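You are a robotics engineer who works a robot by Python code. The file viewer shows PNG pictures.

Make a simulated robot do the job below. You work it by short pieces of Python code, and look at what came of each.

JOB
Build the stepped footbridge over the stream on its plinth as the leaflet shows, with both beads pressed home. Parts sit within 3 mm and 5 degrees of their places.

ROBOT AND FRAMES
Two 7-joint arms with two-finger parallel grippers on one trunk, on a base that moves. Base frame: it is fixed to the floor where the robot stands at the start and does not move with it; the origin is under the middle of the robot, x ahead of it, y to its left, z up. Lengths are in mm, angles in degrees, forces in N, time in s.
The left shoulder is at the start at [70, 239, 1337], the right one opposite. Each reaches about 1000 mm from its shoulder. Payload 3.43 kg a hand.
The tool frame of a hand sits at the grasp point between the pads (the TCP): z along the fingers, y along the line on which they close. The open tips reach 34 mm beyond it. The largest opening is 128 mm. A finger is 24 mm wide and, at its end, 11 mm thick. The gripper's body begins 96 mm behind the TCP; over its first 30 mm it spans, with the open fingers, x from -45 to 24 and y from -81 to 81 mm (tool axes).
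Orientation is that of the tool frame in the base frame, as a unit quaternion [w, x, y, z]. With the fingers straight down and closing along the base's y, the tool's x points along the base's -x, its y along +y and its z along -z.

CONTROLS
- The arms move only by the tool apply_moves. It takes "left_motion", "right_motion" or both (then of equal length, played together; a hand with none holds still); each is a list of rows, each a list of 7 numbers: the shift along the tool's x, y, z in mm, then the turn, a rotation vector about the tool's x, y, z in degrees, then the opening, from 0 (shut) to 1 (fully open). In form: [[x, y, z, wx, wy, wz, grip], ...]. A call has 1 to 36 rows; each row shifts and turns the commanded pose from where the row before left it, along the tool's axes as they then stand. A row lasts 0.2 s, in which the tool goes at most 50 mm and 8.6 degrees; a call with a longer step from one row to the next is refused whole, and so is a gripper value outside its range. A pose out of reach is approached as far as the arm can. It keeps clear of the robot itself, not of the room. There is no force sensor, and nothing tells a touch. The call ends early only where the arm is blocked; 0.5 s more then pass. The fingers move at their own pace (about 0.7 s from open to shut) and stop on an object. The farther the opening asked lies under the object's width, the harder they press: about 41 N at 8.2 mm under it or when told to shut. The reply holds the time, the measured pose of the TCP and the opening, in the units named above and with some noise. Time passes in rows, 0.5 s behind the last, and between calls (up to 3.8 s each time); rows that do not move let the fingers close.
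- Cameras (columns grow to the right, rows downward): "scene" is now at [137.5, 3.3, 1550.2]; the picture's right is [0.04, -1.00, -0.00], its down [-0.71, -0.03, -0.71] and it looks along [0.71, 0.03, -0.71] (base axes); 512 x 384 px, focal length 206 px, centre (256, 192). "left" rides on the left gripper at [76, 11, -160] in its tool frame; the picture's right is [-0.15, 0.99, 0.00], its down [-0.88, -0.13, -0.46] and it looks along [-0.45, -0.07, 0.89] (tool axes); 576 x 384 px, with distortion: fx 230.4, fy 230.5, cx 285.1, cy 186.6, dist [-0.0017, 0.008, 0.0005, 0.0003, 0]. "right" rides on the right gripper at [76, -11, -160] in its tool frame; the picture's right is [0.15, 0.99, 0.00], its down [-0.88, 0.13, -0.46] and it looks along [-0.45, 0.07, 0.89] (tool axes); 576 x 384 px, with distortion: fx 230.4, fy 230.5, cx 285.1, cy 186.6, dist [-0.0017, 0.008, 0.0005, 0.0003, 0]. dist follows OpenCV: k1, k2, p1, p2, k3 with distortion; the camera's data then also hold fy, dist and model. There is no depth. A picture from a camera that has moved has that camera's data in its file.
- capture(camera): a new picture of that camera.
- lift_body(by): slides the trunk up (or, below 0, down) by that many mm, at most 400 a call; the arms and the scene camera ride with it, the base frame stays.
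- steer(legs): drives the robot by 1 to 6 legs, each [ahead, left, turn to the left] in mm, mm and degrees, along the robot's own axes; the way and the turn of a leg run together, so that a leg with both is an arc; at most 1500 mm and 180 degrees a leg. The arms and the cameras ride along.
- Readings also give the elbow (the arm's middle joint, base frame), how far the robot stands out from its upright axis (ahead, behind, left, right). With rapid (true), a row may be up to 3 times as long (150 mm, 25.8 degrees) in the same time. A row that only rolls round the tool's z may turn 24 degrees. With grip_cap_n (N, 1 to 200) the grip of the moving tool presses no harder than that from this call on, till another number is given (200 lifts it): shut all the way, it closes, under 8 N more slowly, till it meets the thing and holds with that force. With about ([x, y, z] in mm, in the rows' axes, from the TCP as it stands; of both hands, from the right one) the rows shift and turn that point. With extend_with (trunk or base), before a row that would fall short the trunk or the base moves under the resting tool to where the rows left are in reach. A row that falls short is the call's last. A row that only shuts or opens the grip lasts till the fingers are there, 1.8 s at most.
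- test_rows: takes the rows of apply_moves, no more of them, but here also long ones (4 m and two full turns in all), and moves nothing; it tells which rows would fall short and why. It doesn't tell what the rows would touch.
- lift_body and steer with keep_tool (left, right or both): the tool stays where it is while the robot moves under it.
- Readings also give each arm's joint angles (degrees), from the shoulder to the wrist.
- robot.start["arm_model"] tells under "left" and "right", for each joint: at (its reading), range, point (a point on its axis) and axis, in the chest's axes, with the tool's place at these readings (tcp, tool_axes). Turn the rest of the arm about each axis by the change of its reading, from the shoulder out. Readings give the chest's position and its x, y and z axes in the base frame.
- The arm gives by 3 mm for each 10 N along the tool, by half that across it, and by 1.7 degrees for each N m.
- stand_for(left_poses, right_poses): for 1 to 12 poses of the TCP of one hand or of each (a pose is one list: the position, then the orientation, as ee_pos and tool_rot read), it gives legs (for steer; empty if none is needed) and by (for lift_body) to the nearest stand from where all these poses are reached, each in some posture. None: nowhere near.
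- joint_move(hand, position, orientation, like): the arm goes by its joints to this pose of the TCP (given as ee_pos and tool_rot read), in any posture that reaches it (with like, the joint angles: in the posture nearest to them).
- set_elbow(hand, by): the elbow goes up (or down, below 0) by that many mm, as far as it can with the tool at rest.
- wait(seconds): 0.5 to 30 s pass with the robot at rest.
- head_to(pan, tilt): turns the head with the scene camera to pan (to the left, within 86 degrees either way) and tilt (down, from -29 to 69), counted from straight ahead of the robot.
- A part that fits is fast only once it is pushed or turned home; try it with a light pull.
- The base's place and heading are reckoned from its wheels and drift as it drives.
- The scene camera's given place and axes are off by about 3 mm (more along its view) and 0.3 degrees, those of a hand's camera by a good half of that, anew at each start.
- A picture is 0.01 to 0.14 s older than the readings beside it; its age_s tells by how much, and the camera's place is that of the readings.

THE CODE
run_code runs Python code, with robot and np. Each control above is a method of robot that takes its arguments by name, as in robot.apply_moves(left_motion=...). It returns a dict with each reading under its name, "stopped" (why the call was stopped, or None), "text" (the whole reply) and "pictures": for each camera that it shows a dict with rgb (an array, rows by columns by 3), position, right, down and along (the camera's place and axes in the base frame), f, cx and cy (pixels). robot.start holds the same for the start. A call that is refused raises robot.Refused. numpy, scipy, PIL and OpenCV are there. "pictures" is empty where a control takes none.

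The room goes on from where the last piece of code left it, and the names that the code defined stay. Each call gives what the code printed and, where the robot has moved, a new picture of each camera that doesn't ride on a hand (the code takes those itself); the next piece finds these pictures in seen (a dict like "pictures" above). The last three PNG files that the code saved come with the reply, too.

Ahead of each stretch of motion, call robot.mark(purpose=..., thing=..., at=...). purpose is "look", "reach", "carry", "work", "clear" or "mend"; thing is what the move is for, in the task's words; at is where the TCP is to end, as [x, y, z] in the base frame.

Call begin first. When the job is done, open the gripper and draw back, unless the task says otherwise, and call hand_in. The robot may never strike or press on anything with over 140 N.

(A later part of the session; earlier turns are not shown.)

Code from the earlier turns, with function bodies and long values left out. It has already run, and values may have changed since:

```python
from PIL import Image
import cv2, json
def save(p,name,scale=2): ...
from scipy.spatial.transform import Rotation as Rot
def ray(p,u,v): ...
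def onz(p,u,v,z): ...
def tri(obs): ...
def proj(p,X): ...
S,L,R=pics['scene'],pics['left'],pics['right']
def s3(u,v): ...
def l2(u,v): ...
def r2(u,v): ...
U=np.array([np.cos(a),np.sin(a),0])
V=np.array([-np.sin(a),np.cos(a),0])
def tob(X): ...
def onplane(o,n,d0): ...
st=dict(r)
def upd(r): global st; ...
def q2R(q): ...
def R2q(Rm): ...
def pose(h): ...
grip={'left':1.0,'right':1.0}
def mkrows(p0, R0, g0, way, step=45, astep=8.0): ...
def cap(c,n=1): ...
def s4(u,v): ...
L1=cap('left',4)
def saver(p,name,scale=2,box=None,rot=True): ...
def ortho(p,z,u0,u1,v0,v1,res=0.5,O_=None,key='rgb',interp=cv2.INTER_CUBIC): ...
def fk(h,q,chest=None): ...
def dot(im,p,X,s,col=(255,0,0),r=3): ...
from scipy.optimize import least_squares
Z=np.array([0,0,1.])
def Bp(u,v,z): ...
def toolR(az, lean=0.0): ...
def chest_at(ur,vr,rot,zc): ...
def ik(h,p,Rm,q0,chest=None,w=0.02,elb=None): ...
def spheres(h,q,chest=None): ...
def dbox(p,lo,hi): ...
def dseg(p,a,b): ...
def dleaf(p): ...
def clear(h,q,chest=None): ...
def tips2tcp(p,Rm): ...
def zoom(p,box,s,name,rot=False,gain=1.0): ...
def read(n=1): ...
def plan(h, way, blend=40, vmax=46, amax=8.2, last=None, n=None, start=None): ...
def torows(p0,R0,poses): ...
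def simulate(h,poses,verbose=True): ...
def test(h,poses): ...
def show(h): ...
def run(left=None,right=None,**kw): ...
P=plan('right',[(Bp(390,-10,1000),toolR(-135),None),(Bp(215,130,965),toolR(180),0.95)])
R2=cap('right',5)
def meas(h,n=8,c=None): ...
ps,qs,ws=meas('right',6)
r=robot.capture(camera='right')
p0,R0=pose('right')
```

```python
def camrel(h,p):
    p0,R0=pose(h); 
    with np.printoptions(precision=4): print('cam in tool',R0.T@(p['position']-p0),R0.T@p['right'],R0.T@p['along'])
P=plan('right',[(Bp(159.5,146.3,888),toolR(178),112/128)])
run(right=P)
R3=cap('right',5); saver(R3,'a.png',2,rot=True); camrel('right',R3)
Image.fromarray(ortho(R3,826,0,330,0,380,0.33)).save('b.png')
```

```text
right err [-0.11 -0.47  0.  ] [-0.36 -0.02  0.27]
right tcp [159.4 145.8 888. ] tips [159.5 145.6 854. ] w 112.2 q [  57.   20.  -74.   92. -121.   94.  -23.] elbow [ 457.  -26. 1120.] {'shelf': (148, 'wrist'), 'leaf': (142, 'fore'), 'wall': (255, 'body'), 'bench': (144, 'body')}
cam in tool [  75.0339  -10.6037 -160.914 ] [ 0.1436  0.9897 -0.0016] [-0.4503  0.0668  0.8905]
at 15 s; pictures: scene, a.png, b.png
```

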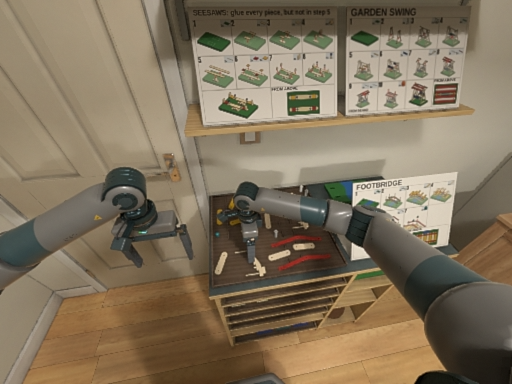

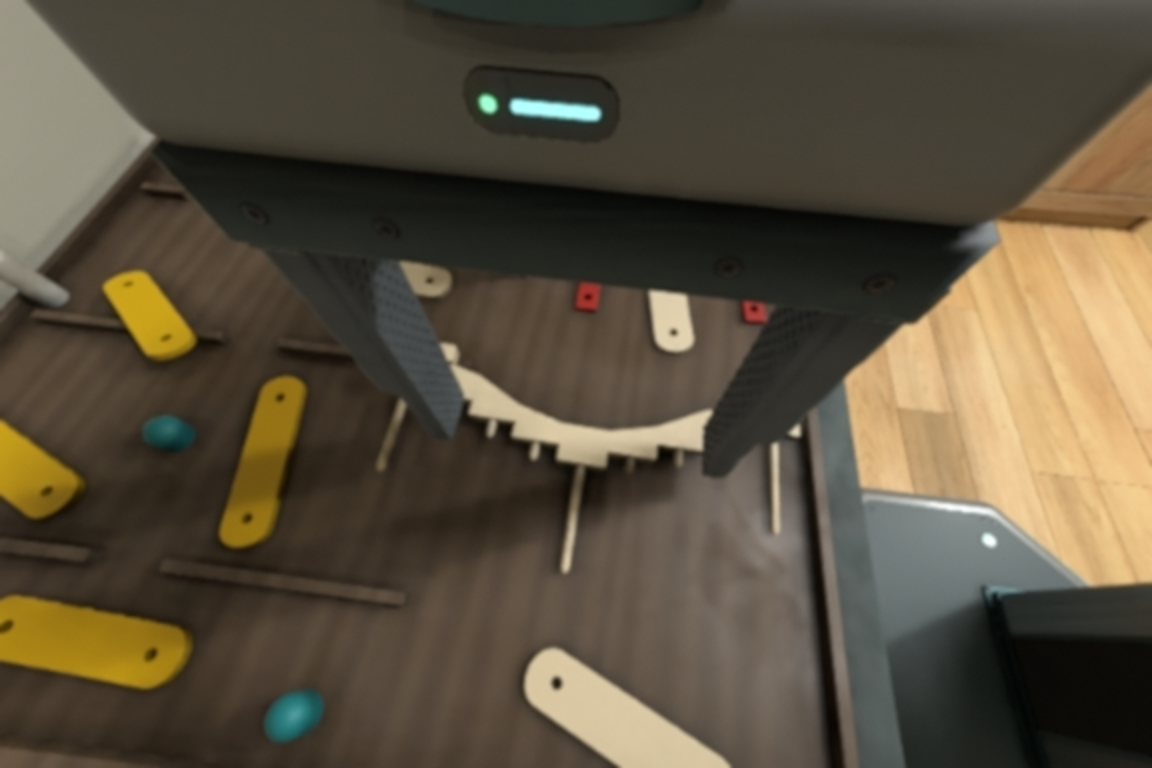

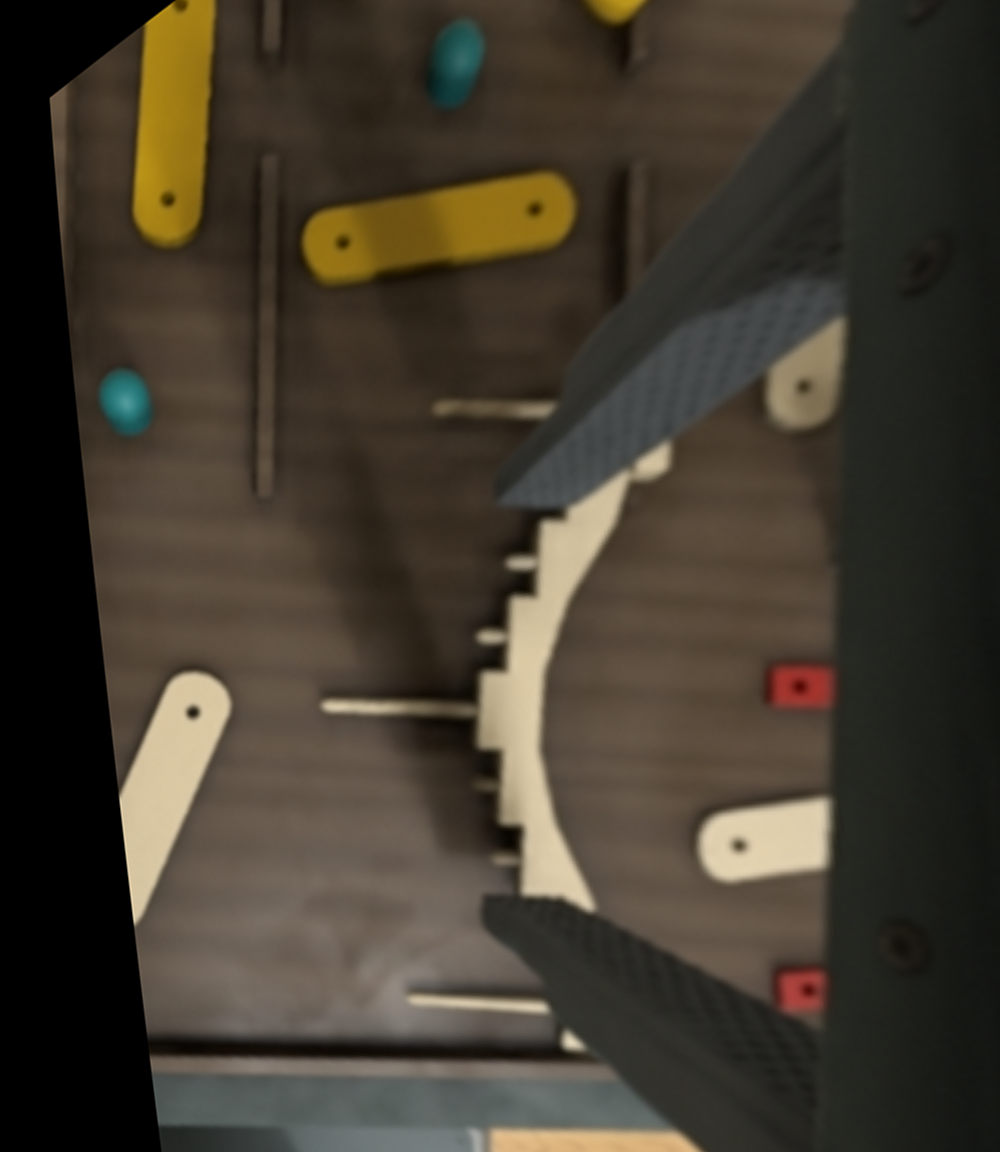

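```python
def o2p(p,px,py,z=826,u0=0,v1=380,res=0.33):
    return (p,)+tuple(proj(p,Bp(u0+px*res,v1-py*res,z))[0])
def blob(p,u,v,rad=4,dark=True,ch=None):
    a=p['rgbf']; g=a[...,0] if ch is None else a[...,ch]
    for it in range(4):
        x0,y0=int(round(u)),int(round(v)); k=int(np.ceil(rad))+2
        sub=g[y0-k:y0+k+1,x0-k:x0+k+1]; yy,xx=np.mgrid[y0-k:y0+k+1,x0-k:x0+k+1]
        d=np.hypot(xx-u,yy-v); ring=(d>rad)&(d<=rad+1.5)
        bg=np.median(sub[ring]); w=(bg-sub) if dark else (sub-bg)
        w=np.clip(w-0.15*w[d<=rad].max(),0,None)*(d<=rad)
        u,v=(w*xx).sum()/w.sum(),(w*yy).sum()/w.sum()
    return (p,u,v)
for n,a_,b_ in [('Yh1',(343,243),(343,243)),('Yh2',(534,209),(535,209)),('Y2h',(169,201),(168,199)),('Ch',(741,843),(739,845)),('rail',(802,684),(799,686)),('rail2',(812,988),(808,990))]:
    X,e=tri([blob(*o2p(R2,*a_),3.2),blob(*o2p(R3,*b_),3.6)]); print(n,tob(X),e)
for n,a_,b_ in [('postM',(323,704),(321,706)),('postFar',(429,408),(433,408)),('postNear',(411,999),(408,1000)),('stepM1',(476,669),(481,671)),('stepM2',(473,745),(478,748)),('step2far',(531,520),(540,520)),('step1near',(497,819),(502,824)),('under',(538,708),(543,710)),('tabfar',(658,473),(670,470)),('ribend',(264,498),(266,497)),('ribend2',(268,158),(270,155))]:
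    X,e=tri([o2p(R2,*a_),o2p(R3,*b_)]); print(n,tob(X),e)
zoom(R3,(210,80,400,220),7,'a.png',True,1.5)
zoom(R2,(200,30,400,170),7,'b.png',True,1.5)
zoom(L1,(70,120,190,230),9,'c.png',True,1.0)
```

```text
Yh1 [113.2 300.3 825.6] [0.1, 0.1]
Yh2 [176.3 311.  826.2] [0.0, 0.0]
Y2h [ 55.6 313.9 826.1] [0.2, 0.2]
Ch [245.  101.3 824.5] [0.4, 0.4]
rail [265.3 154.  824.3] [0.4, 0.4]
rail2 [259.4  58.9 845.6] [0.7, 0.7]
postM [106.3 147.5 823.7] [0.4, 0.4]
postFar [141.6 243.1 831. ] [0.1, 0.1]
postNear [135.4  49.4 823.6] [0.4, 0.4]
stepM1 [156.7 158.2 832.2] [0.2, 0.2]
stepM2 [155.6 133.6 832.5] [0.3, 0.3]
step2far [174.  205.4 835.9] [0.1, 0.1]
step1near [163.2 109.5 833. ] [0.5, 0.5]
under [176.8 145.7 831.8] [0.2, 0.2]
tabfar [214.2 220.3 837.2] [0.3, 0.3]
ribend [ 87.7 214.6 829.6] [0.1, 0.1]
ribend2 [ 89.1 325.1 830.2] [0.1, 0.1]
at 15 s; pictures: a.png, b.png, c.png
```

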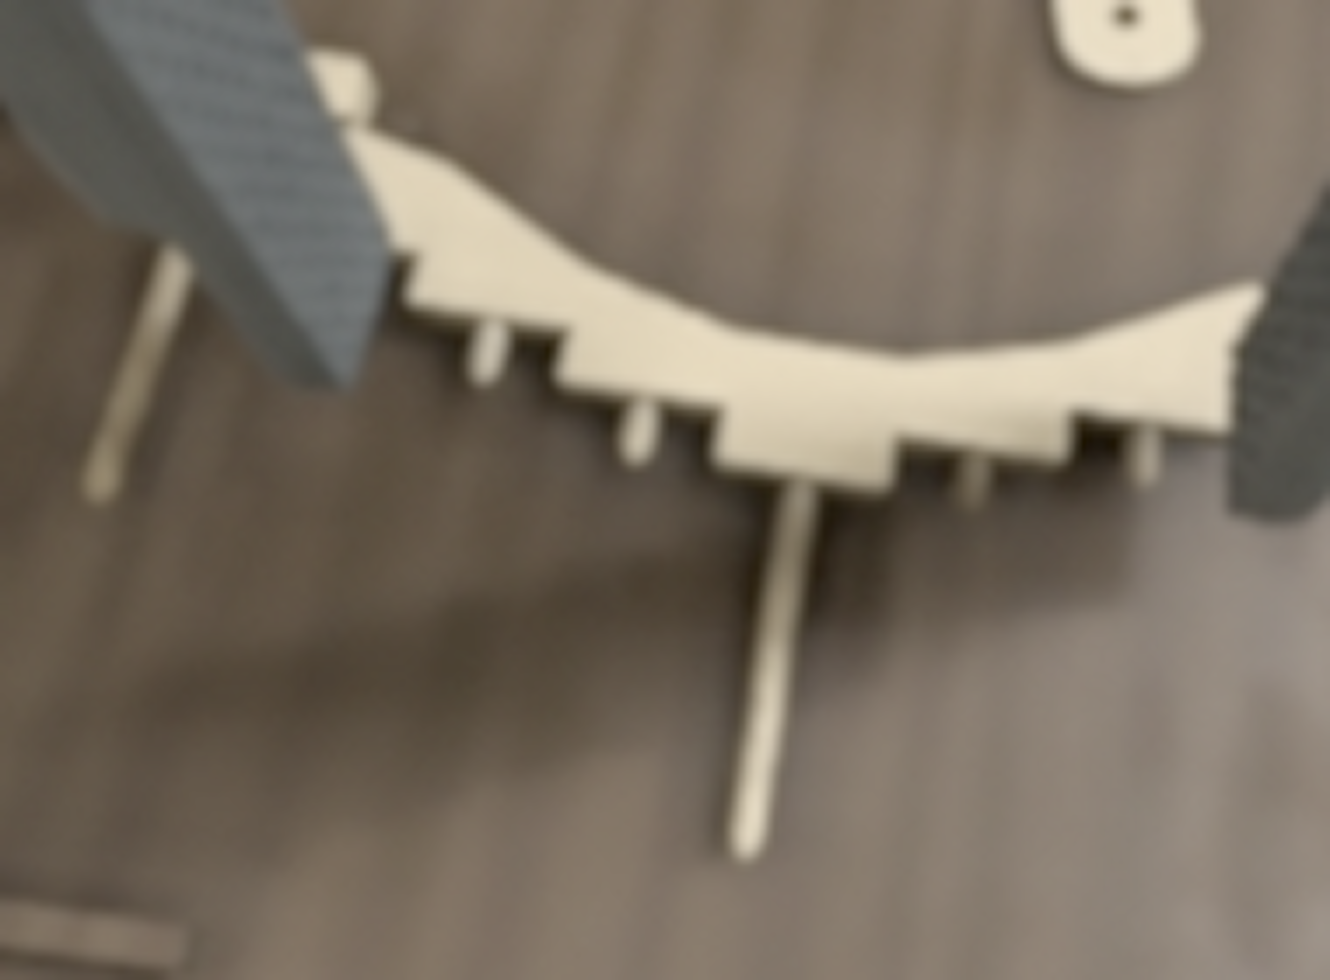

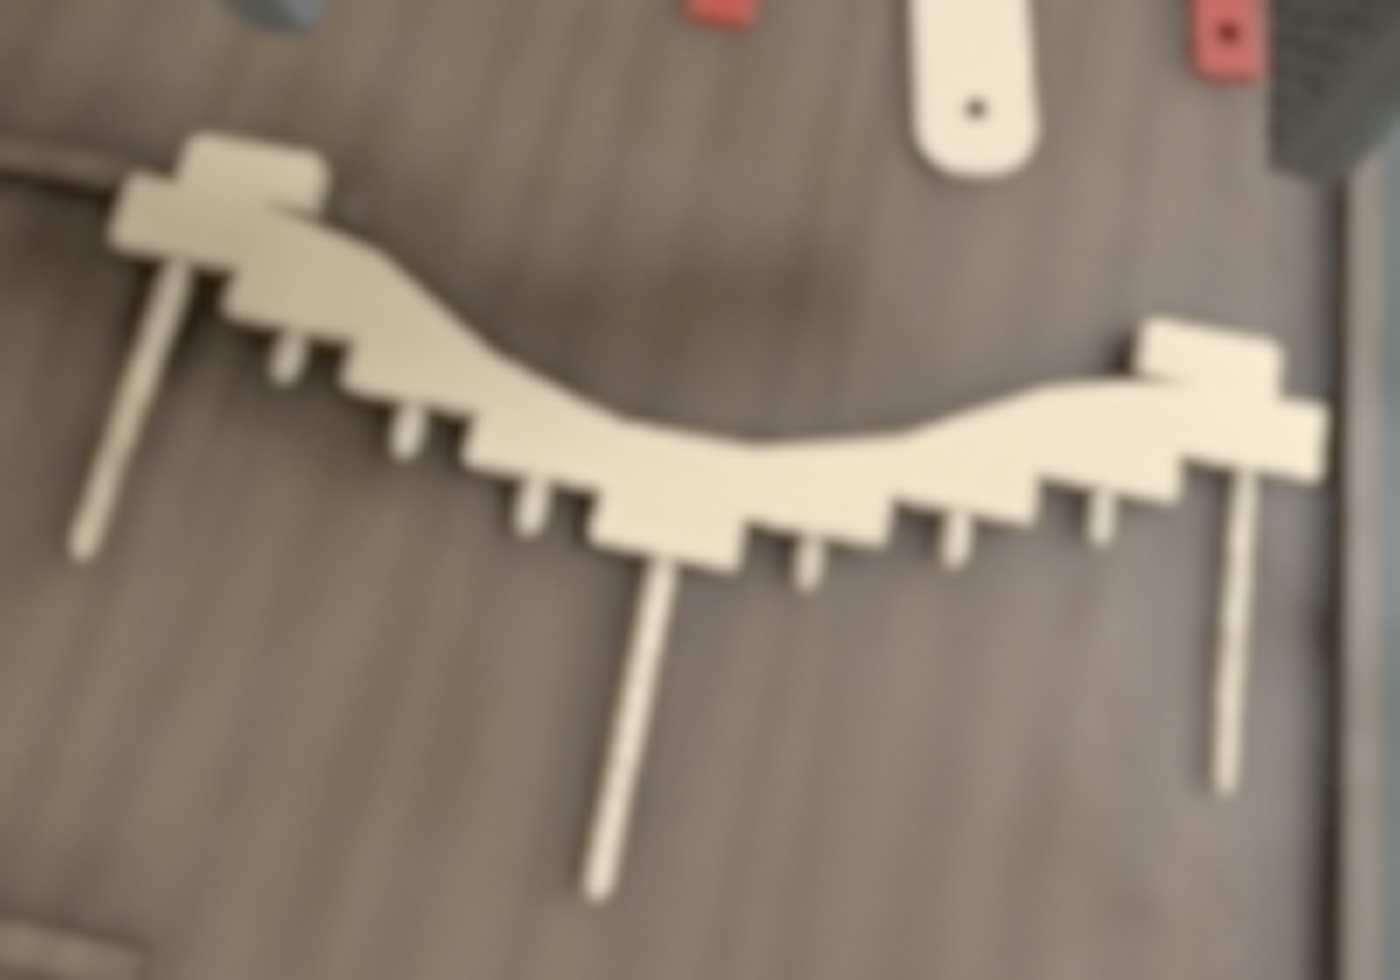

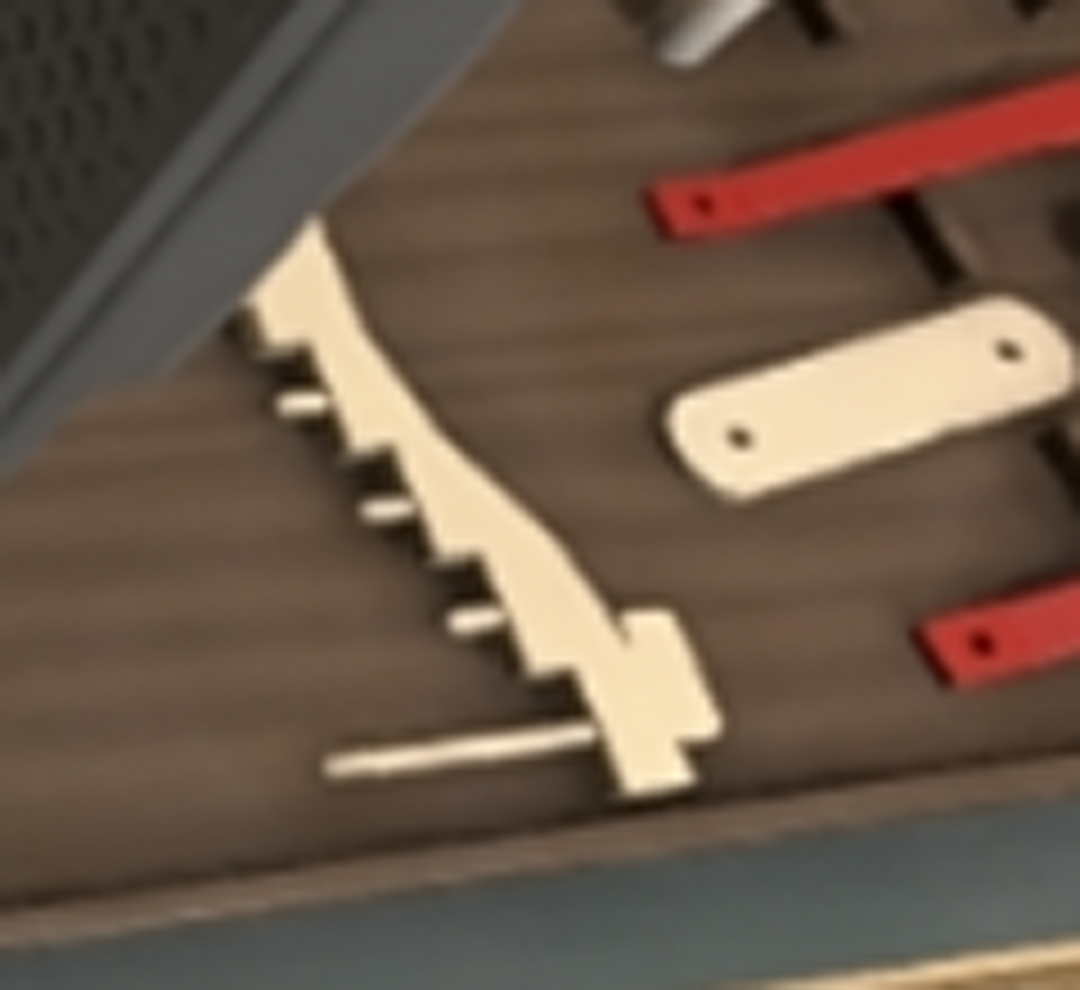

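```python
def camT(p):
    M=np.stack([p['right'],p['down'],p['along']],1); u_,_,vt=np.linalg.svd(M); return np.array(p['position'],float),u_@vt
MS={'left':[],'right':[]}
def addsample(h,p,pos,q):
    c,C=camT(p); R0=q2R(q); MS[h].append((R0.T@(c-np.array(pos)),R0.T@C))
addsample('left',L,robot.start['left_ee_pos'],robot.start['left_tool_rot']); addsample('right',R,robot.start['right_ee_pos'],robot.start['right_tool_rot'])
addsample('left',L1,[323.6,96.2,1045.0],[0.0,-0.499,0.866,0.0])
Lx=cap('left'); addsample('left',Lx,st['left_ee_pos'],st['left_tool_rot'])
addsample('right',R3,st['right_ee_pos'],st['right_tool_rot'])
MS['right'].append((np.array([75.805,-10.0609,-160.1332]),camT(dict(position=[0,0,0],right=[0.1473,0.9891,0.0004],down=[-0.8805,0.1314,-0.4553],along=[-0.4505,0.0668,0.8903]))[1]))
with np.printoptions(precision=4):
    for h in MS:
        for a_,b_ in MS[h]: print(h,a_,b_[:,0],b_[:,2])
    print(L1['position'],Lx['position'],L1['right'],Lx['right'])
for i,(p,nm) in enumerate(((R2,'a'),(R3,'b'))):
    a=np.concatenate([cv2.resize(p['rgbf'][135:185,185:235],None,fx=12,fy=12,interpolation=cv2.INTER_CUBIC),cv2.resize(p['rgbf'][150:200,330:380],None,fx=12,fy=12,interpolation=cv2.INTER_CUBIC)],1)
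    Image.fromarray((255*(np.clip(a,0,255)/255)**0.6).astype(np.uint8)).save(nm+'.png')
a=np.concatenate([cv2.resize(L['rgbf'][150:200,185:235],None,fx=12,fy=12,interpolation=cv2.INTER_CUBIC) if 'rgbf' in L else cv2.resize(L1['rgbf'][150:200,185:235],None,fx=12,fy=12,interpolation=cv2.INTER_CUBIC),cv2.resize(L1['rgbf'][130:180,340:390],None,fx=12,fy=12,interpolation=cv2.INTER_CUBIC)],1)
Image.fromarray((255*(np.clip(a,0,255)/255)**0.6).astype(np.uint8)).save('c.png')
```

```text
left [  74.2222   10.4222 -161.0314] [-0.1464  0.9892  0.0023] [-0.4527 -0.0691  0.889 ]
left [  74.7826   10.1693 -160.3   ] [-0.1468  0.9892 -0.001 ] [-0.4488 -0.0657  0.8912]
left [  75.7143    9.412  -160.1596] [-0.1463  0.9892  0.0012] [-0.4512 -0.0678  0.8898]
right [  77.1  -11.  -159.6] [0.1474 0.9891 0.0009] [-0.4508  0.0664  0.8902]
right [  75.0339  -10.6037 -160.914 ] [ 0.1437  0.9896 -0.0016] [-0.4502  0.0668  0.8904]
right [  75.805   -10.0609 -160.1332] [0.1474 0.9891 0.0004] [-0.4505  0.0668  0.8903]
[ 277.3   36.6 1205.3] [ 275.9   36.9 1204.1] [-0.7822  0.623   0.001 ] [-0.7809  0.6248 -0.0005]
at 15 s; pictures: a.png, b.png, c.png
```

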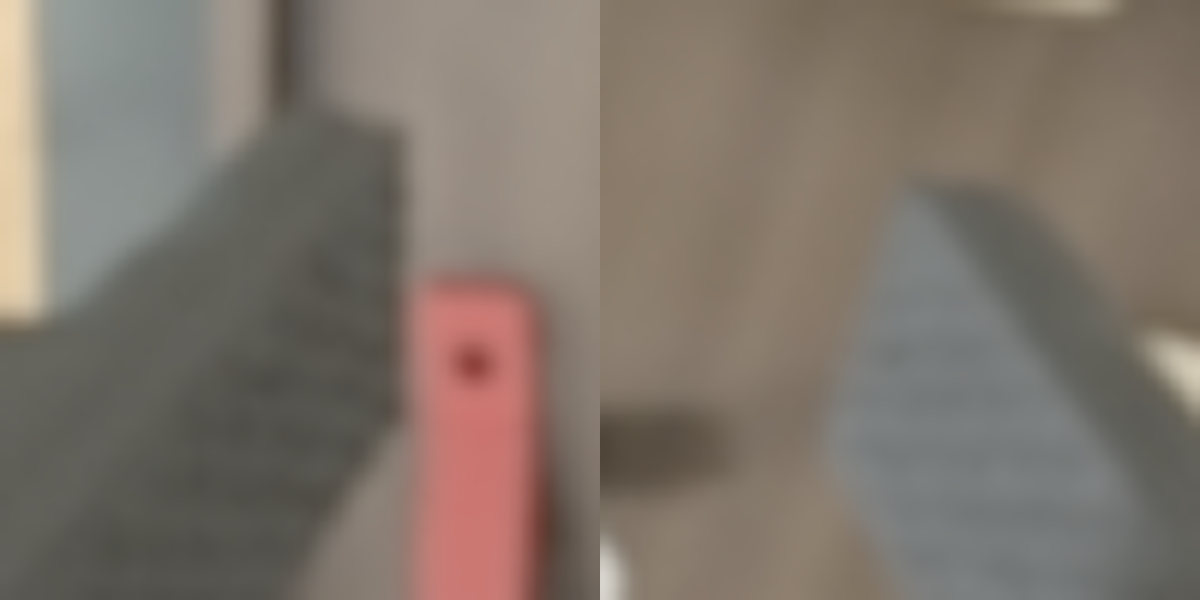

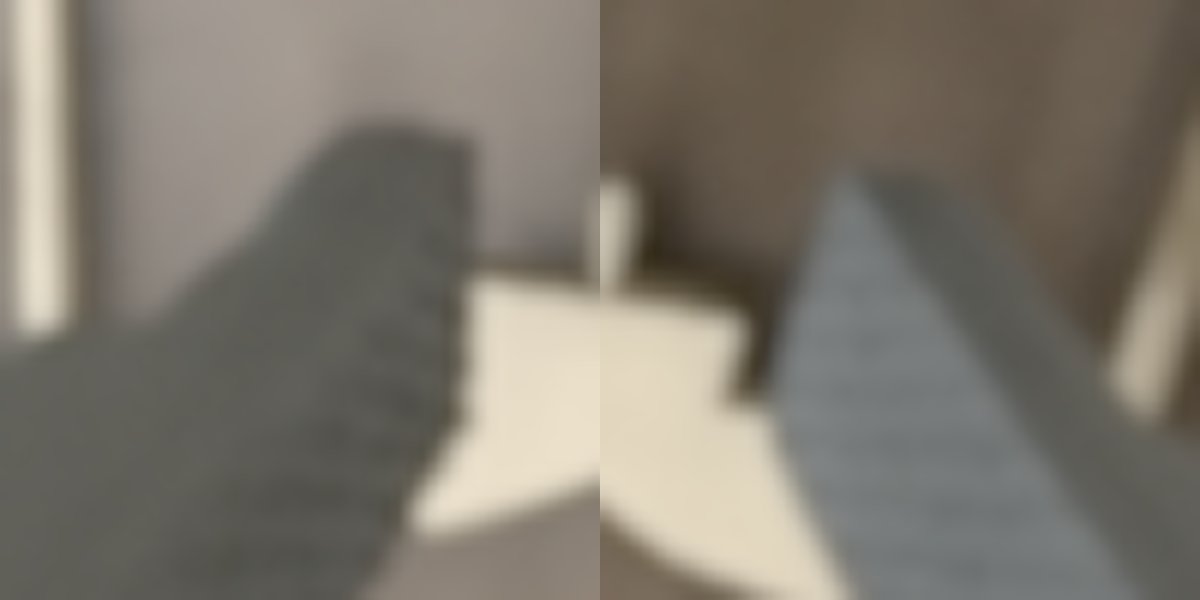

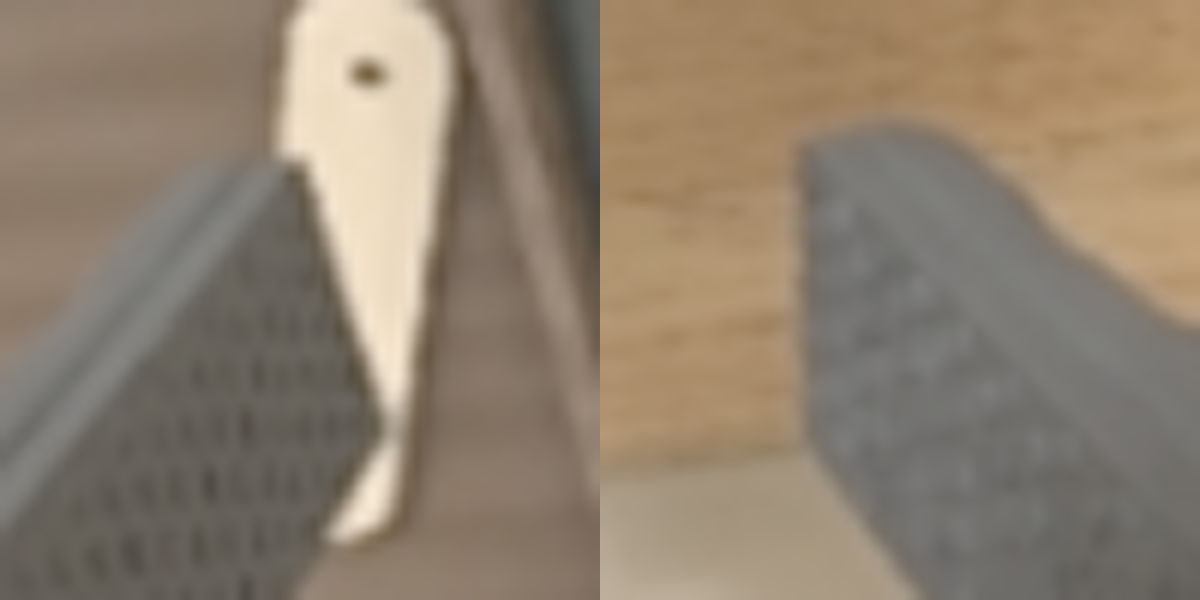

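```python
def mount(h):
    c=np.mean([m[0] for m in MS[h]],0); C=Rot.from_matrix([m[1] for m in MS[h]]).mean().as_matrix(); return c,C
MT={h:mount(h) for h in MS}
MT['right']=(np.array([76,-10.7,-160.1]),MT['right'][1]); MT['left']=(np.array([75.6,10.6,-160.3]),MT['left'][1])
def toolcam(h,p):
    c,C=MT[h]; q=dict(p); q.update(position=c,right=C[:,0],down=C[:,1],along=C[:,2]); return q
def cz(x0,y0,px,py,s=12): return (x0+px/s-.5,y0+py/s-.5)
def fitfing(h,p,obs,w):
    tc=toolcam(h,p)
    def f(x):
        X=np.array([[sx*x[3]+x[0],sy*w/2+x[1],34+x[2]] for sy in(-1,1) for sx in(1,-1)])
        return (proj(tc,X)-np.array(obs)).ravel()
    s=least_squares(f,[0,0,0,12]); 
    with np.printoptions(precision=2): print(h,s.x,s.fun)
fitfing('right',R3,[cz(185,135,472,133),cz(185,135,467,430),cz(330,150,245,163),cz(330,150,168,425)],112.2)
fitfing('right',R2,[cz(185,135,404,125),cz(185,135,402,418),cz(330,150,302,175),cz(330,150,222,445)],122.0)
fitfing('left',L1,[cz(185,150,303,157),cz(185,150,387,428),cz(340,130,198,140),cz(340,130,204,442)],127.9)
```

```text
right [-1.53  1.78 -0.57 11.41] [ 0.18 -0.11 -0.08 -0.75  0.03  0.14 -0.16  0.75]
right [-2.06  1.62  0.03 11.52] [ 0.12 -0.01 -0.11 -0.1   0.09  0.04 -0.11  0.07]
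left [ 1.28 -2.21 -3.87 11.4 ] [-0.14 -0.3   0.09 -0.04  0.17  0.32 -0.13  0.01]
at 15 s; pictures: none, as the robot has not moved
```

```python
DH={'right':np.array([-1.8,1.7,-0.3]),'left':np.array([1.3,-2.2,-3.9])}
DR={'right':np.eye(3),'left':np.eye(3)}
CP={}
def toolfromcam(h,p):
    c,C=camT(p); Rt=C@MT[h][1].T; return c-Rt@MT[h][0],Rt
def look(h,n=4):
    p=cap(h,n); t,Rt=toolfromcam(h,p); p['tcp']=t;p['Rt']=Rt;p['h']=h;p['w']=st[h+'_width']
    return recal(p)
def recal(p):
    h=p['h']; C=p['Rt']@DR[h]@MT[h][1]
    p['position']=p['tcp']+p['Rt']@(MT[h][0]-DH[h]); p['right'],p['down'],p['along']=C[:,0],C[:,1],C[:,2]
    return p
def rawpose(h): return np.array(st[h+'_ee_pos'],float), q2R(st[h+'_tool_rot'])
LOG=[]
def sync():
    for h in('left','right'):
        p=robot.capture(camera=h)['pictures'][h]
        addsample(h,p,st[h+'_ee_pos'],st[h+'_tool_rot'])
        CP[h]=toolfromcam(h,p); LOG.append((h,st['time_s'],CP[h],rawpose(h)))
def pose(h): return CP[h]
def run(left=None,right=None,quiet=False,**kw):
    hs={h:P for h,P in(('left',left),('right',right)) if P}
    n=max(len(P) for P in hs.values())
    rows={h:torows(*pose(h),P+[P[-1]]*(n-len(P))) for h,P in hs.items()}
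    for i in range(0,n,36):
        r=upd(robot.apply_moves(**{h+'_motion':rw[i:i+36] for h,rw in rows.items()},**kw))
        for h,rw in rows.items(): grip[h]=rw[i:i+36][-1][6]
        if r['stopped'] or 'short' in r['text']: print(r['text']); break
    sync()
    for h,P in hs.items():
        p,Rm=pose(h); Bm=np.stack([U,V,Z])
        with np.printoptions(precision=2): print(h,'err',tob(p)-tob(P[-1][0]),Bm@np.degrees(Rot.from_matrix(Rm@P[-1][1].T).as_rotvec()),'raw-cam',Bm@(rawpose(h)[0]-p))
        if not quiet: show(h)
    return r
sync()
def tilt(Rm,du,dv):
    # tip the tool so that it is normal to a plane with slopes du, dv
    n=-du*U-dv*V+Z; n/=np.linalg.norm(n); ax=np.cross(Z,n); return Rot.from_rotvec(ax/np.linalg.norm(ax)*np.arcsin(np.linalg.norm(ax))).as_matrix()@Rm
Rg=tilt(toolR(178),0.04,0.04)
pg=tips2tcp(Bp(156.9,144.3,825.8),Rg)
P=plan('right',[(pg-12*Rg[:,2],Rg,None),(pg,Rg,None)],blend=8,last=4)
run(right=P)
R4=look('right'); zoom(R4,(190,80,400,220),6,'a.png',True,1.5)
```

```text
right err [-1.98  0.13  3.69] [-0.59  0.18 -0.05] raw-cam [ 0.63  1.17 -0.73]
right tcp [153.6 143.1 863.4] tips [154.8 144.1 829.5] w 112.2 q [  56.   19.  -76.   90. -125.   92.  -21.] elbow [ 445.  -26. 1113.] {'shelf': (175, 'wrist'), 'leaf': (145, 'fore'), 'wall': (262, 'body'), 'bench': (114, 'body')}
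at 16 s; pictures: scene, a.png
```

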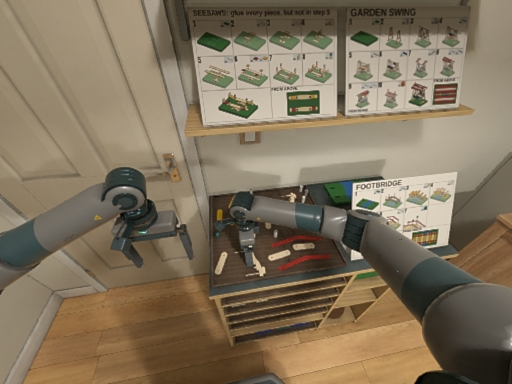

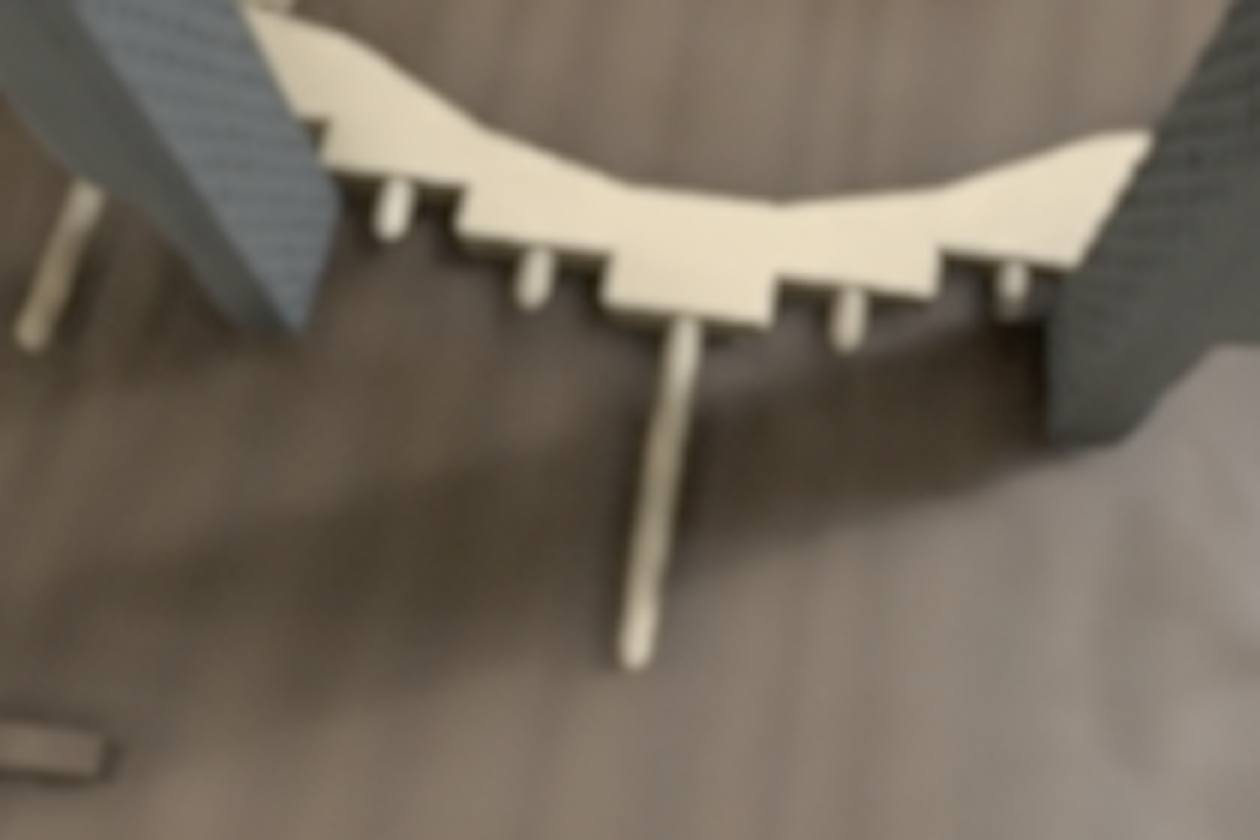

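```python
print(st['text'])
old=pose('right'); p=robot.capture(camera='right')['pictures']['right']; t,Rt=toolfromcam('right',p)
with np.printoptions(precision=2): print(tob(t)-tob(old[0]), tob(t)-tob(pg))
for p in (R2,R3):
    p['h']='right'; p['tcp'],p['Rt']=toolfromcam('right',p); recal(p)
R4=look('right')
Image.fromarray(ortho(R4,826,0,330,0,380,0.33)).save('b.png')
for l in LOG: print(l[0],l[1],tob(l[2][0]),tob(l[3][0]))
```

```text
time_s: 15.8
left_ee_pos: [321.7, 96.8, 1044.0]
left_tool_rot: [-0.001, -0.498, 0.867, 0.0]
left_width: 127.9
left_joint angles: [59.6, 39.8, -60.4, 125.0, -104.7, 109.9, -103.4]
left_elbow: [6.4, 155.2, 1176.6]
right_ee_pos: [584.4, 60.9, 862.7]
right_tool_rot: [0.022, 0.273, 0.962, 0.011]
right_width: 112.2
right_joint angles: [55.8, 18.7, -76.4, 90.1, -124.7, 92.3, -21.4]
right_elbow: [753.1, -230.9, 1113.4]
right joints allow a turn about the tool's z of: [220.0, -160.0]
trunk travel left (down, up): [-819.0, 121.0]
robot x, y, heading: [238.1, -417.4, 59.7]
stands out: [659.0, 299.0, 574.0, 422.0]
chest position: [242.7, -413.9, 1337.2]
chest axes: [[0.5028, 0.8644, -0.0034], [-0.8644, 0.5028, -0.0005], [0.0013, 0.0032, 1.0]]
head pan, tilt: [-10.0, 42.1]
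[0. 0. 0.] [-1.98  0.13  3.69]
left 14.6 [ -90.7   45.8 1043.7] [ -91.9   45.9 1043.8]
right 14.6 [160.3 145.9 888.8] [159.4 145.8 888. ]
left 15.8 [ -92.4   46.  1045.7] [ -91.8   45.3 1044. ]
right 15.8 [153.6 143.1 863.4] [154.2 144.2 862.7]
at 16 s; pictures: b.png
```

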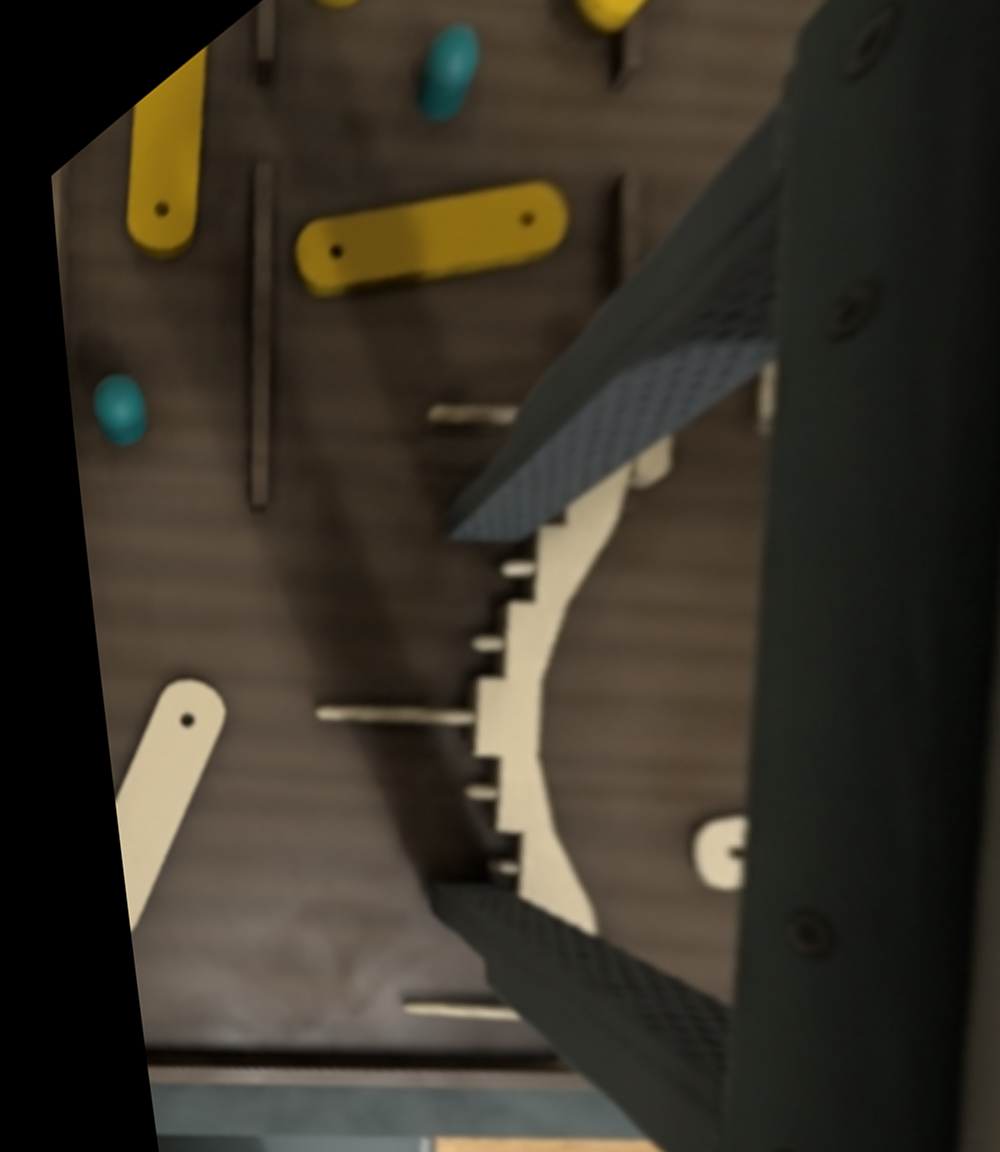

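```python
for p,h in((L,'left'),(R,'right'),(L1,'left'),(Lx,'left')):
    p['h']=h
    if 'rgbf' not in p: p['rgbf']=p['rgb'].astype(float)
    if 'tcp' not in p: p['tcp'],p['Rt']=toolfromcam(h,p); recal(p)
HO={'Y1a':(111,298,826),'Y1b':(174,309,826),'Y2a':(53.5,312,826),'Y2b':(58,376,826),'C1a':(62,143,826),'C1b':(37,84,826),'C2a':(243,100,826),'C2b':(306,110,826),'C3a':(263,251,826),'C3b':(271,315,826),'Y3a':(112,405,826),'Y3b':(138,463,826),'Ra':(263,152,826),'Rb':(266,52,826),'C4a':(356,133,828),'C4b':(420,129,826)}
def findholes(p,HO,rad=None,search=3.5,minc=22):
    out={}
    g=p['rgbf'][...,0]; 
    dog=cv2.GaussianBlur(g,(0,0),2.6)-cv2.GaussianBlur(g,(0,0),1.0)
    for n,X in HO.items():
        Xb=Bp(*X); d=(Xb-p['position'])@p['along']
        if d<50: continue
        u,v=proj(p,Xb)[0]
        if not(12<u<563 and 12<v<371): continue
        k=int(search*1.5); x0,y0=int(round(u)),int(round(v))
        best=None
        for y in range(y0-k,y0+k+1):
            for x in range(x0-k,x0+k+1):
                r_=max(2.5,3.6*230/d)
                ring=[g[int(round(y+r_*np.sin(t))),int(round(x+r_*np.cos(t)))] for t in np.linspace(0,6.28,12,endpoint=False)]
                c=min(ring)-g[y,x]
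                if best is None or c>best[0]: best=(c,x,y)
        if best[0]>minc:
            _,uu,vv=blob(p,best[1],best[2],max(2.3,3.4*230/d)); out[n]=(uu,vv)
    return out
views=[('L',L,0),('R',R,0),('L1',L1,1),('Lx',Lx,1),('R2',R2,1),('R3',R3,1),('R4',R4,1)]
OBS={}
for n,p,s in views:
    OBS[n]=findholes(p,HO,search=4.5 if s==0 else 3); print(n,{k:np.round(np.array(v)-proj(p,Bp(*HO[k]))[0],1).tolist() for k,v in OBS[n].items()})
zoom(R4,(200,125,250,175),20,'a.png',True,2.0)
```

```text
L {'Y1a': [2.7, -3.0], 'Y1b': [3.1, -2.8], 'Y2a': [2.8, -4.0], 'C1a': [2.0, -3.0], 'C1b': [1.6, -3.2], 'C2b': [2.3, -1.4], 'Y3a': [-0.5, -4.5], 'Y3b': [0.9, -4.5], 'Ra': [2.9, -1.7]}
R {'Y1b': [5.1, -3.2], 'C1a': [5.2, -3.9], 'C1b': [5.2, -4.2], 'C2a': [4.5, -3.3]}
L1 {'C1b': [1.0, -0.1], 'C2a': [1.1, -0.1], 'C2b': [0.9, -0.1], 'Ra': [1.4, 0.3], 'Rb': [1.1, 0.1], 'C4a': [-1.6, -2.8], 'C4b': [2.4, -3.0]}
Lx {'C1b': [0.5, -0.4], 'C2b': [0.5, -0.7], 'Ra': [0.6, -0.6], 'Rb': [0.8, -0.5], 'C4a': [-2.2, -3.5], 'C4b': [1.6, -3.7]}
R2 {'Y1a': [-0.1, 0.4], 'Y1b': [0.0, 0.4], 'Y2b': [-0.2, -0.0], 'C2a': [0.1, -0.2], 'C2b': [-0.2, -0.0], 'C3b': [0.0, -0.0], 'Ra': [0.3, -0.2], 'Rb': [0.2, -0.1]}
R3 {'Y1a': [0.2, 0.2], 'Y1b': [0.0, 0.4], 'Y2a': [0.3, 0.3], 'C1a': [0.5, -0.3], 'C2a': [-0.4, -0.9], 'C3a': [-0.4, 0.1], 'Ra': [0.0, -0.8]}
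R4 {'Y1a': [-0.9, 0.1], 'Y1b': [-1.1, -0.2], 'Y2a': [-1.1, -0.4], 'C1a': [-0.7, -0.6]}
at 16 s; pictures: a.png
```

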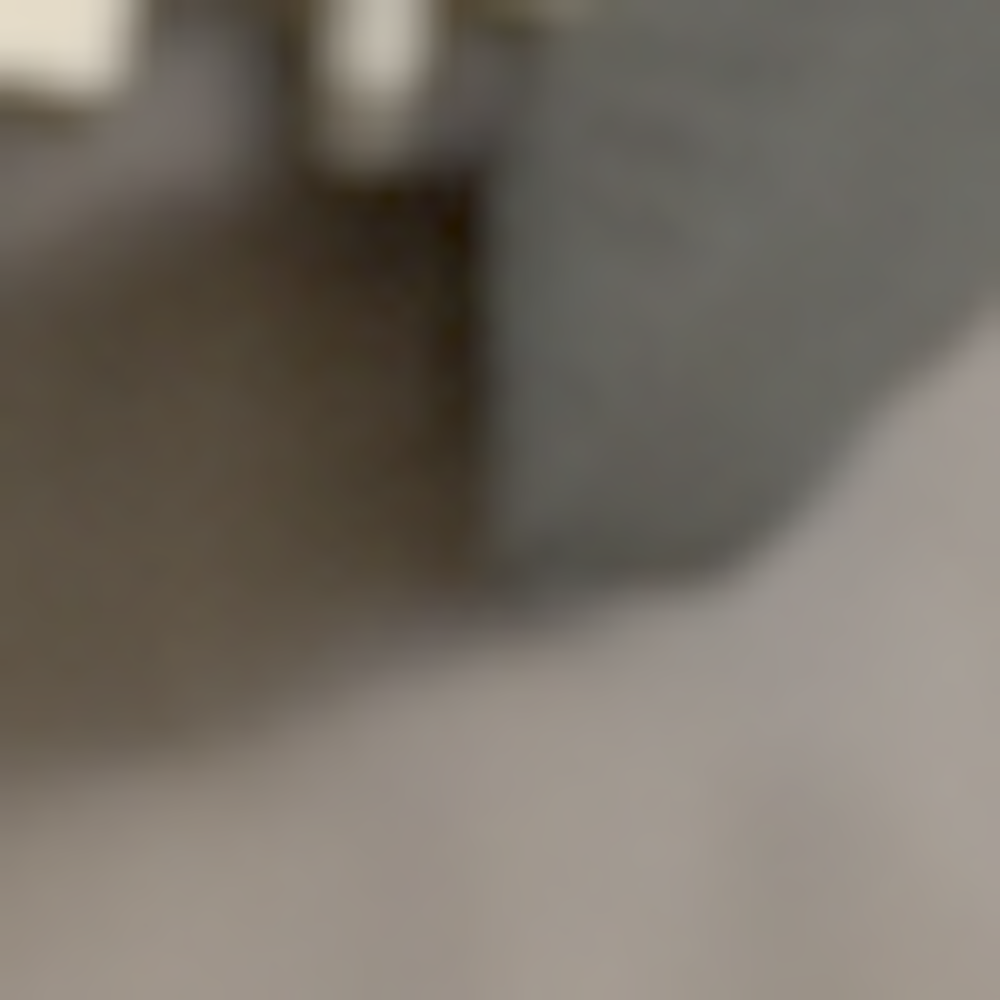

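```python
def perturb(p,dt,dr,dm=None,drm=None,od=None):
    # dt: mm world; dr: deg world about the camera; dm, drm: mount corrections in tool axes; od: (x,y,deg) odometry
    c,C=camT(p); Rt=p.get('Rt',np.eye(3))
    if dm is not None:
        c=c-Rt@dm; C=Rt@Rot.from_rotvec(np.radians(drm)).as_matrix()@Rt.T@C
    c=c+dt; C=Rot.from_rotvec(np.radians(dr)).as_matrix()@C
    if od is not None:
        Ro=Rot.from_rotvec([0,0,np.radians(od[2])]).as_matrix(); c0=Bp(150,200,0); c=Ro@(c-c0)+c0+np.array([od[0],od[1],0]); C=Ro@C
    q=dict(p); q.update(position=c,right=C[:,0],down=C[:,1],along=C[:,2]); return q
names=[k for k in HO if sum(k in OBS[n] for n,_,_ in views)>=2 and not k.startswith('C4')]
flat=[k for k in names if k[0] in 'YC']
def unpack(x):
    i=0; pts={}
    for k in names: pts[k]=x[i:i+3]; i+=3
    vs={}
    for n,_,_ in views: vs[n]=x[i:i+6]; i+=6
    m={'left':x[i:i+6],'right':x[i+6:i+12]}; i+=12
    return pts,vs,m,x[i:i+3],x[i+3],x[i+4]
def f(x):
    pts,vs,m,od,zt,sp=unpack(x); e=[]
    for n,p,s in views:
        mm=m[p['h']]; q=perturb(p,vs[n][:3],vs[n][3:],mm[:3],mm[3:],od if s==0 else None)
        for k,uv in OBS[n].items():
            if k in pts: e+=list((proj(q,Bp(*pts[k]))[0]-uv)/0.2)
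        e+=list(vs[n][:3]/0.7)+list(vs[n][3:]/0.1)
    for h in m: e+=list(m[h][:3]/np.array([.7,.7,1.0]))+list(m[h][3:]/0.17)
    for k in flat: e.append((pts[k][2]-zt)/0.2)
    for k in('Y1','C1','C2','Y3'):
        if k+'a' in pts and k+'b' in pts: e.append((np.linalg.norm(pts[k+'a']-pts[k+'b'])-sp)/0.1)
    return np.array(e)
x0=np.concatenate([np.ravel([HO[k] for k in names]),np.zeros(6*len(views)+12+3),[826,64]])
s=least_squares(f,x0,loss='soft_l1'); pts,vs,m,od,zt,sp=unpack(s.x)
cov=np.linalg.inv(s.jac.T@s.jac)
with np.printoptions(precision=2):
    print('cost',s.cost,len(s.fun)-len(x0),'ztop',zt,np.sqrt(cov[-2,-2]),'spacing',sp,np.sqrt(cov[-1,-1]),od,m)
    for k in pts: print(k,pts[k])
    for n in vs: print(n,vs[n])
```

```text
cost 10.035652532269436 50 ztop 825.8267268161101 1.3485195706763768 spacing 63.96768070933806 0.25272386943251623 [ 5.17 -6.28 -0.67] {'left': array([ 0.04,  0.3 , -0.14, -0.02,  0.05,  0.12]), 'right': array([-0.15,  0.42,  0.12,  0.05, -0.04, -0.01])}
Y1a [110.91 296.97 825.92]
Y1b [173.91 307.99 825.79]
Y2a [ 53.29 310.89 825.81]
C1a [ 61.71 142.25 825.84]
C1b [ 36.49  83.45 825.78]
C2a [241.9   98.66 825.8 ]
C2b [305.14 108.34 825.86]
Ra [262.07 151.17 825.6 ]
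Rb [264.91  51.   825.98]
L [-0.24  0.09 -0.2   0.05  0.06 -0.02]
R [ 0.24 -0.09  0.86  0.03 -0.06 -0.02]
L1 [ 0.49 -0.19 -0.13 -0.01 -0.01 -0.07]
Lx [ 0.05  0.24  0.27  0.02 -0.04  0.04]
R2 [-0.59 -0.1  -0.12  0.02  0.07 -0.09]
R3 [-0.16 -0.24 -0.24 -0.05  0.03  0.09]
R4 [ 0.17  0.31 -0.13  0.01 -0.03  0.02]
at 16 s; pictures: none, as the robot has not moved
```

```python
Bm=np.stack([U,V,Z])
def gmask(p,margin=5):
    # True where the gripper is not
    h=p['h']; tc=toolcam(h,p); m=np.full((384,576),255,np.uint8); w=p['w']/2; d=DH[h]
    def hull(pts): cv2.fillConvexPoly(m,cv2.convexHull(np.round(np.clip(proj(tc,np.array(pts)+d),-3000,3000)).astype(np.int32)),0)
    for s in(-1,1):
        hull([[x,s*(w+t),z] for x in(-12.5,12.5) for t,z in((0,34),(11,34),(0,-96),(18,0),(20,-96))])
    hull([[x,y,z] for x in(-45,24) for y in(-84,84) for z in(-92,-130)])
    m[300:]=0
    return cv2.erode(m,np.ones((2*margin+1,2*margin+1),np.uint8))
def partmask(p):
    a=p['rgbf']; return ((a.max(2)>135)).astype(np.uint8)*255
def vo(pa,pb,z=826,mask=None,verbose=True):
    ga=pa['rgbf'].mean(2); gb=pb['rgbf'].mean(2)
    m=gmask(pa)&(cv2.dilate(partmask(pa),np.ones((5,5),np.uint8)) if mask is None else mask)
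    f=cv2.goodFeaturesToTrack(ga.astype(np.float32),150,0.03,5,mask=m,blockSize=5)[:,0]
    X=np.array([onz(pa,u,v,z) for u,v in f]); g0=proj(pb,X).astype(np.float32)
    mb=gmask(pb); ok=np.array([5<u<570 and 5<v<378 and mb[int(v),int(u)]>0 for u,v in g0])
    f,X,g0=f[ok],X[ok],g0[ok]
    k=np.median(ga[m>0])/np.median(gb[m>0]) if False else 1
    g,s_,_=cv2.calcOpticalFlowPyrLK(ga.astype(np.uint8),np.clip(gb*k,0,255).astype(np.uint8),f.astype(np.float32),g0.copy(),winSize=(11,11),maxLevel=0,flags=cv2.OPTFLOW_USE_INITIAL_FLOW,criteria=(3,50,0.001))
    ok=s_[:,0]>0; X,g=X[ok],g[ok]
    def ff(x): return np.concatenate([(proj(perturb(pb,x[:3],x[3:]),X)-g).ravel()/0.1,x[:3]/1.0,x[3:]/0.15])
    s=least_squares(ff,np.zeros(6),loss='cauchy'); q=perturb(pb,s.x[:3],s.x[3:])
    q['Rt']=Rot.from_rotvec(np.radians(s.x[3:])).as_matrix()@pb['Rt']; q['tcp']=q['position']-q['Rt']@(MT[q['h']][0]-DH[q['h']])
    if verbose:
        with np.printoptions(precision=2): print('vo n',len(X),'med res',np.median(np.abs(s.fun[:-6]))*0.1,'tip moved',Bm@(q['tcp']+34*q['Rt'][:,2]-pa['tcp']-34*pa['Rt'][:,2]),'turned',Bm@np.degrees(Rot.from_matrix(q['Rt']@pa['Rt'].T).as_rotvec()))
    return q
def nudge(h,d,rot=(0,0,0),g=None,n=1,about=None,**kw):
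    # d and rot in bench axes; the turn is about the tips unless told
    p0,R0=pose(h); c=p0+34*R0[:,2] if about is None else about
    P=[]
    for i in range(1,n+1):
        dR=Rot.from_rotvec(np.radians(Bm.T@np.array(rot,float))*i/n).as_matrix()
        P.append((c+dR@(p0-c)+Bm.T@np.array(d,float)*i/n,dR@R0,grip[h] if g is None else grip[h]+(g-grip[h])*i/n))
    return run(**{h:P},quiet=True,**kw)
nudge('right',(1.5,0,-1.5))
R5=look('right'); R5v=vo(R4,R5,828); zoom(R5,(200,125,250,175),20,'a.png',True,2.0)
```

```text
right err [-1.98  0.72  0.71] [-0.28  0.16  0.02] raw-cam [ 1.1   0.67 -0.34]
vo n 43 med res 0.07763274060761205 tip moved [-0.21  0.16 -0.37] turned [-0.6  -0.02  0.09]
at 16 s; pictures: scene, a.png
```

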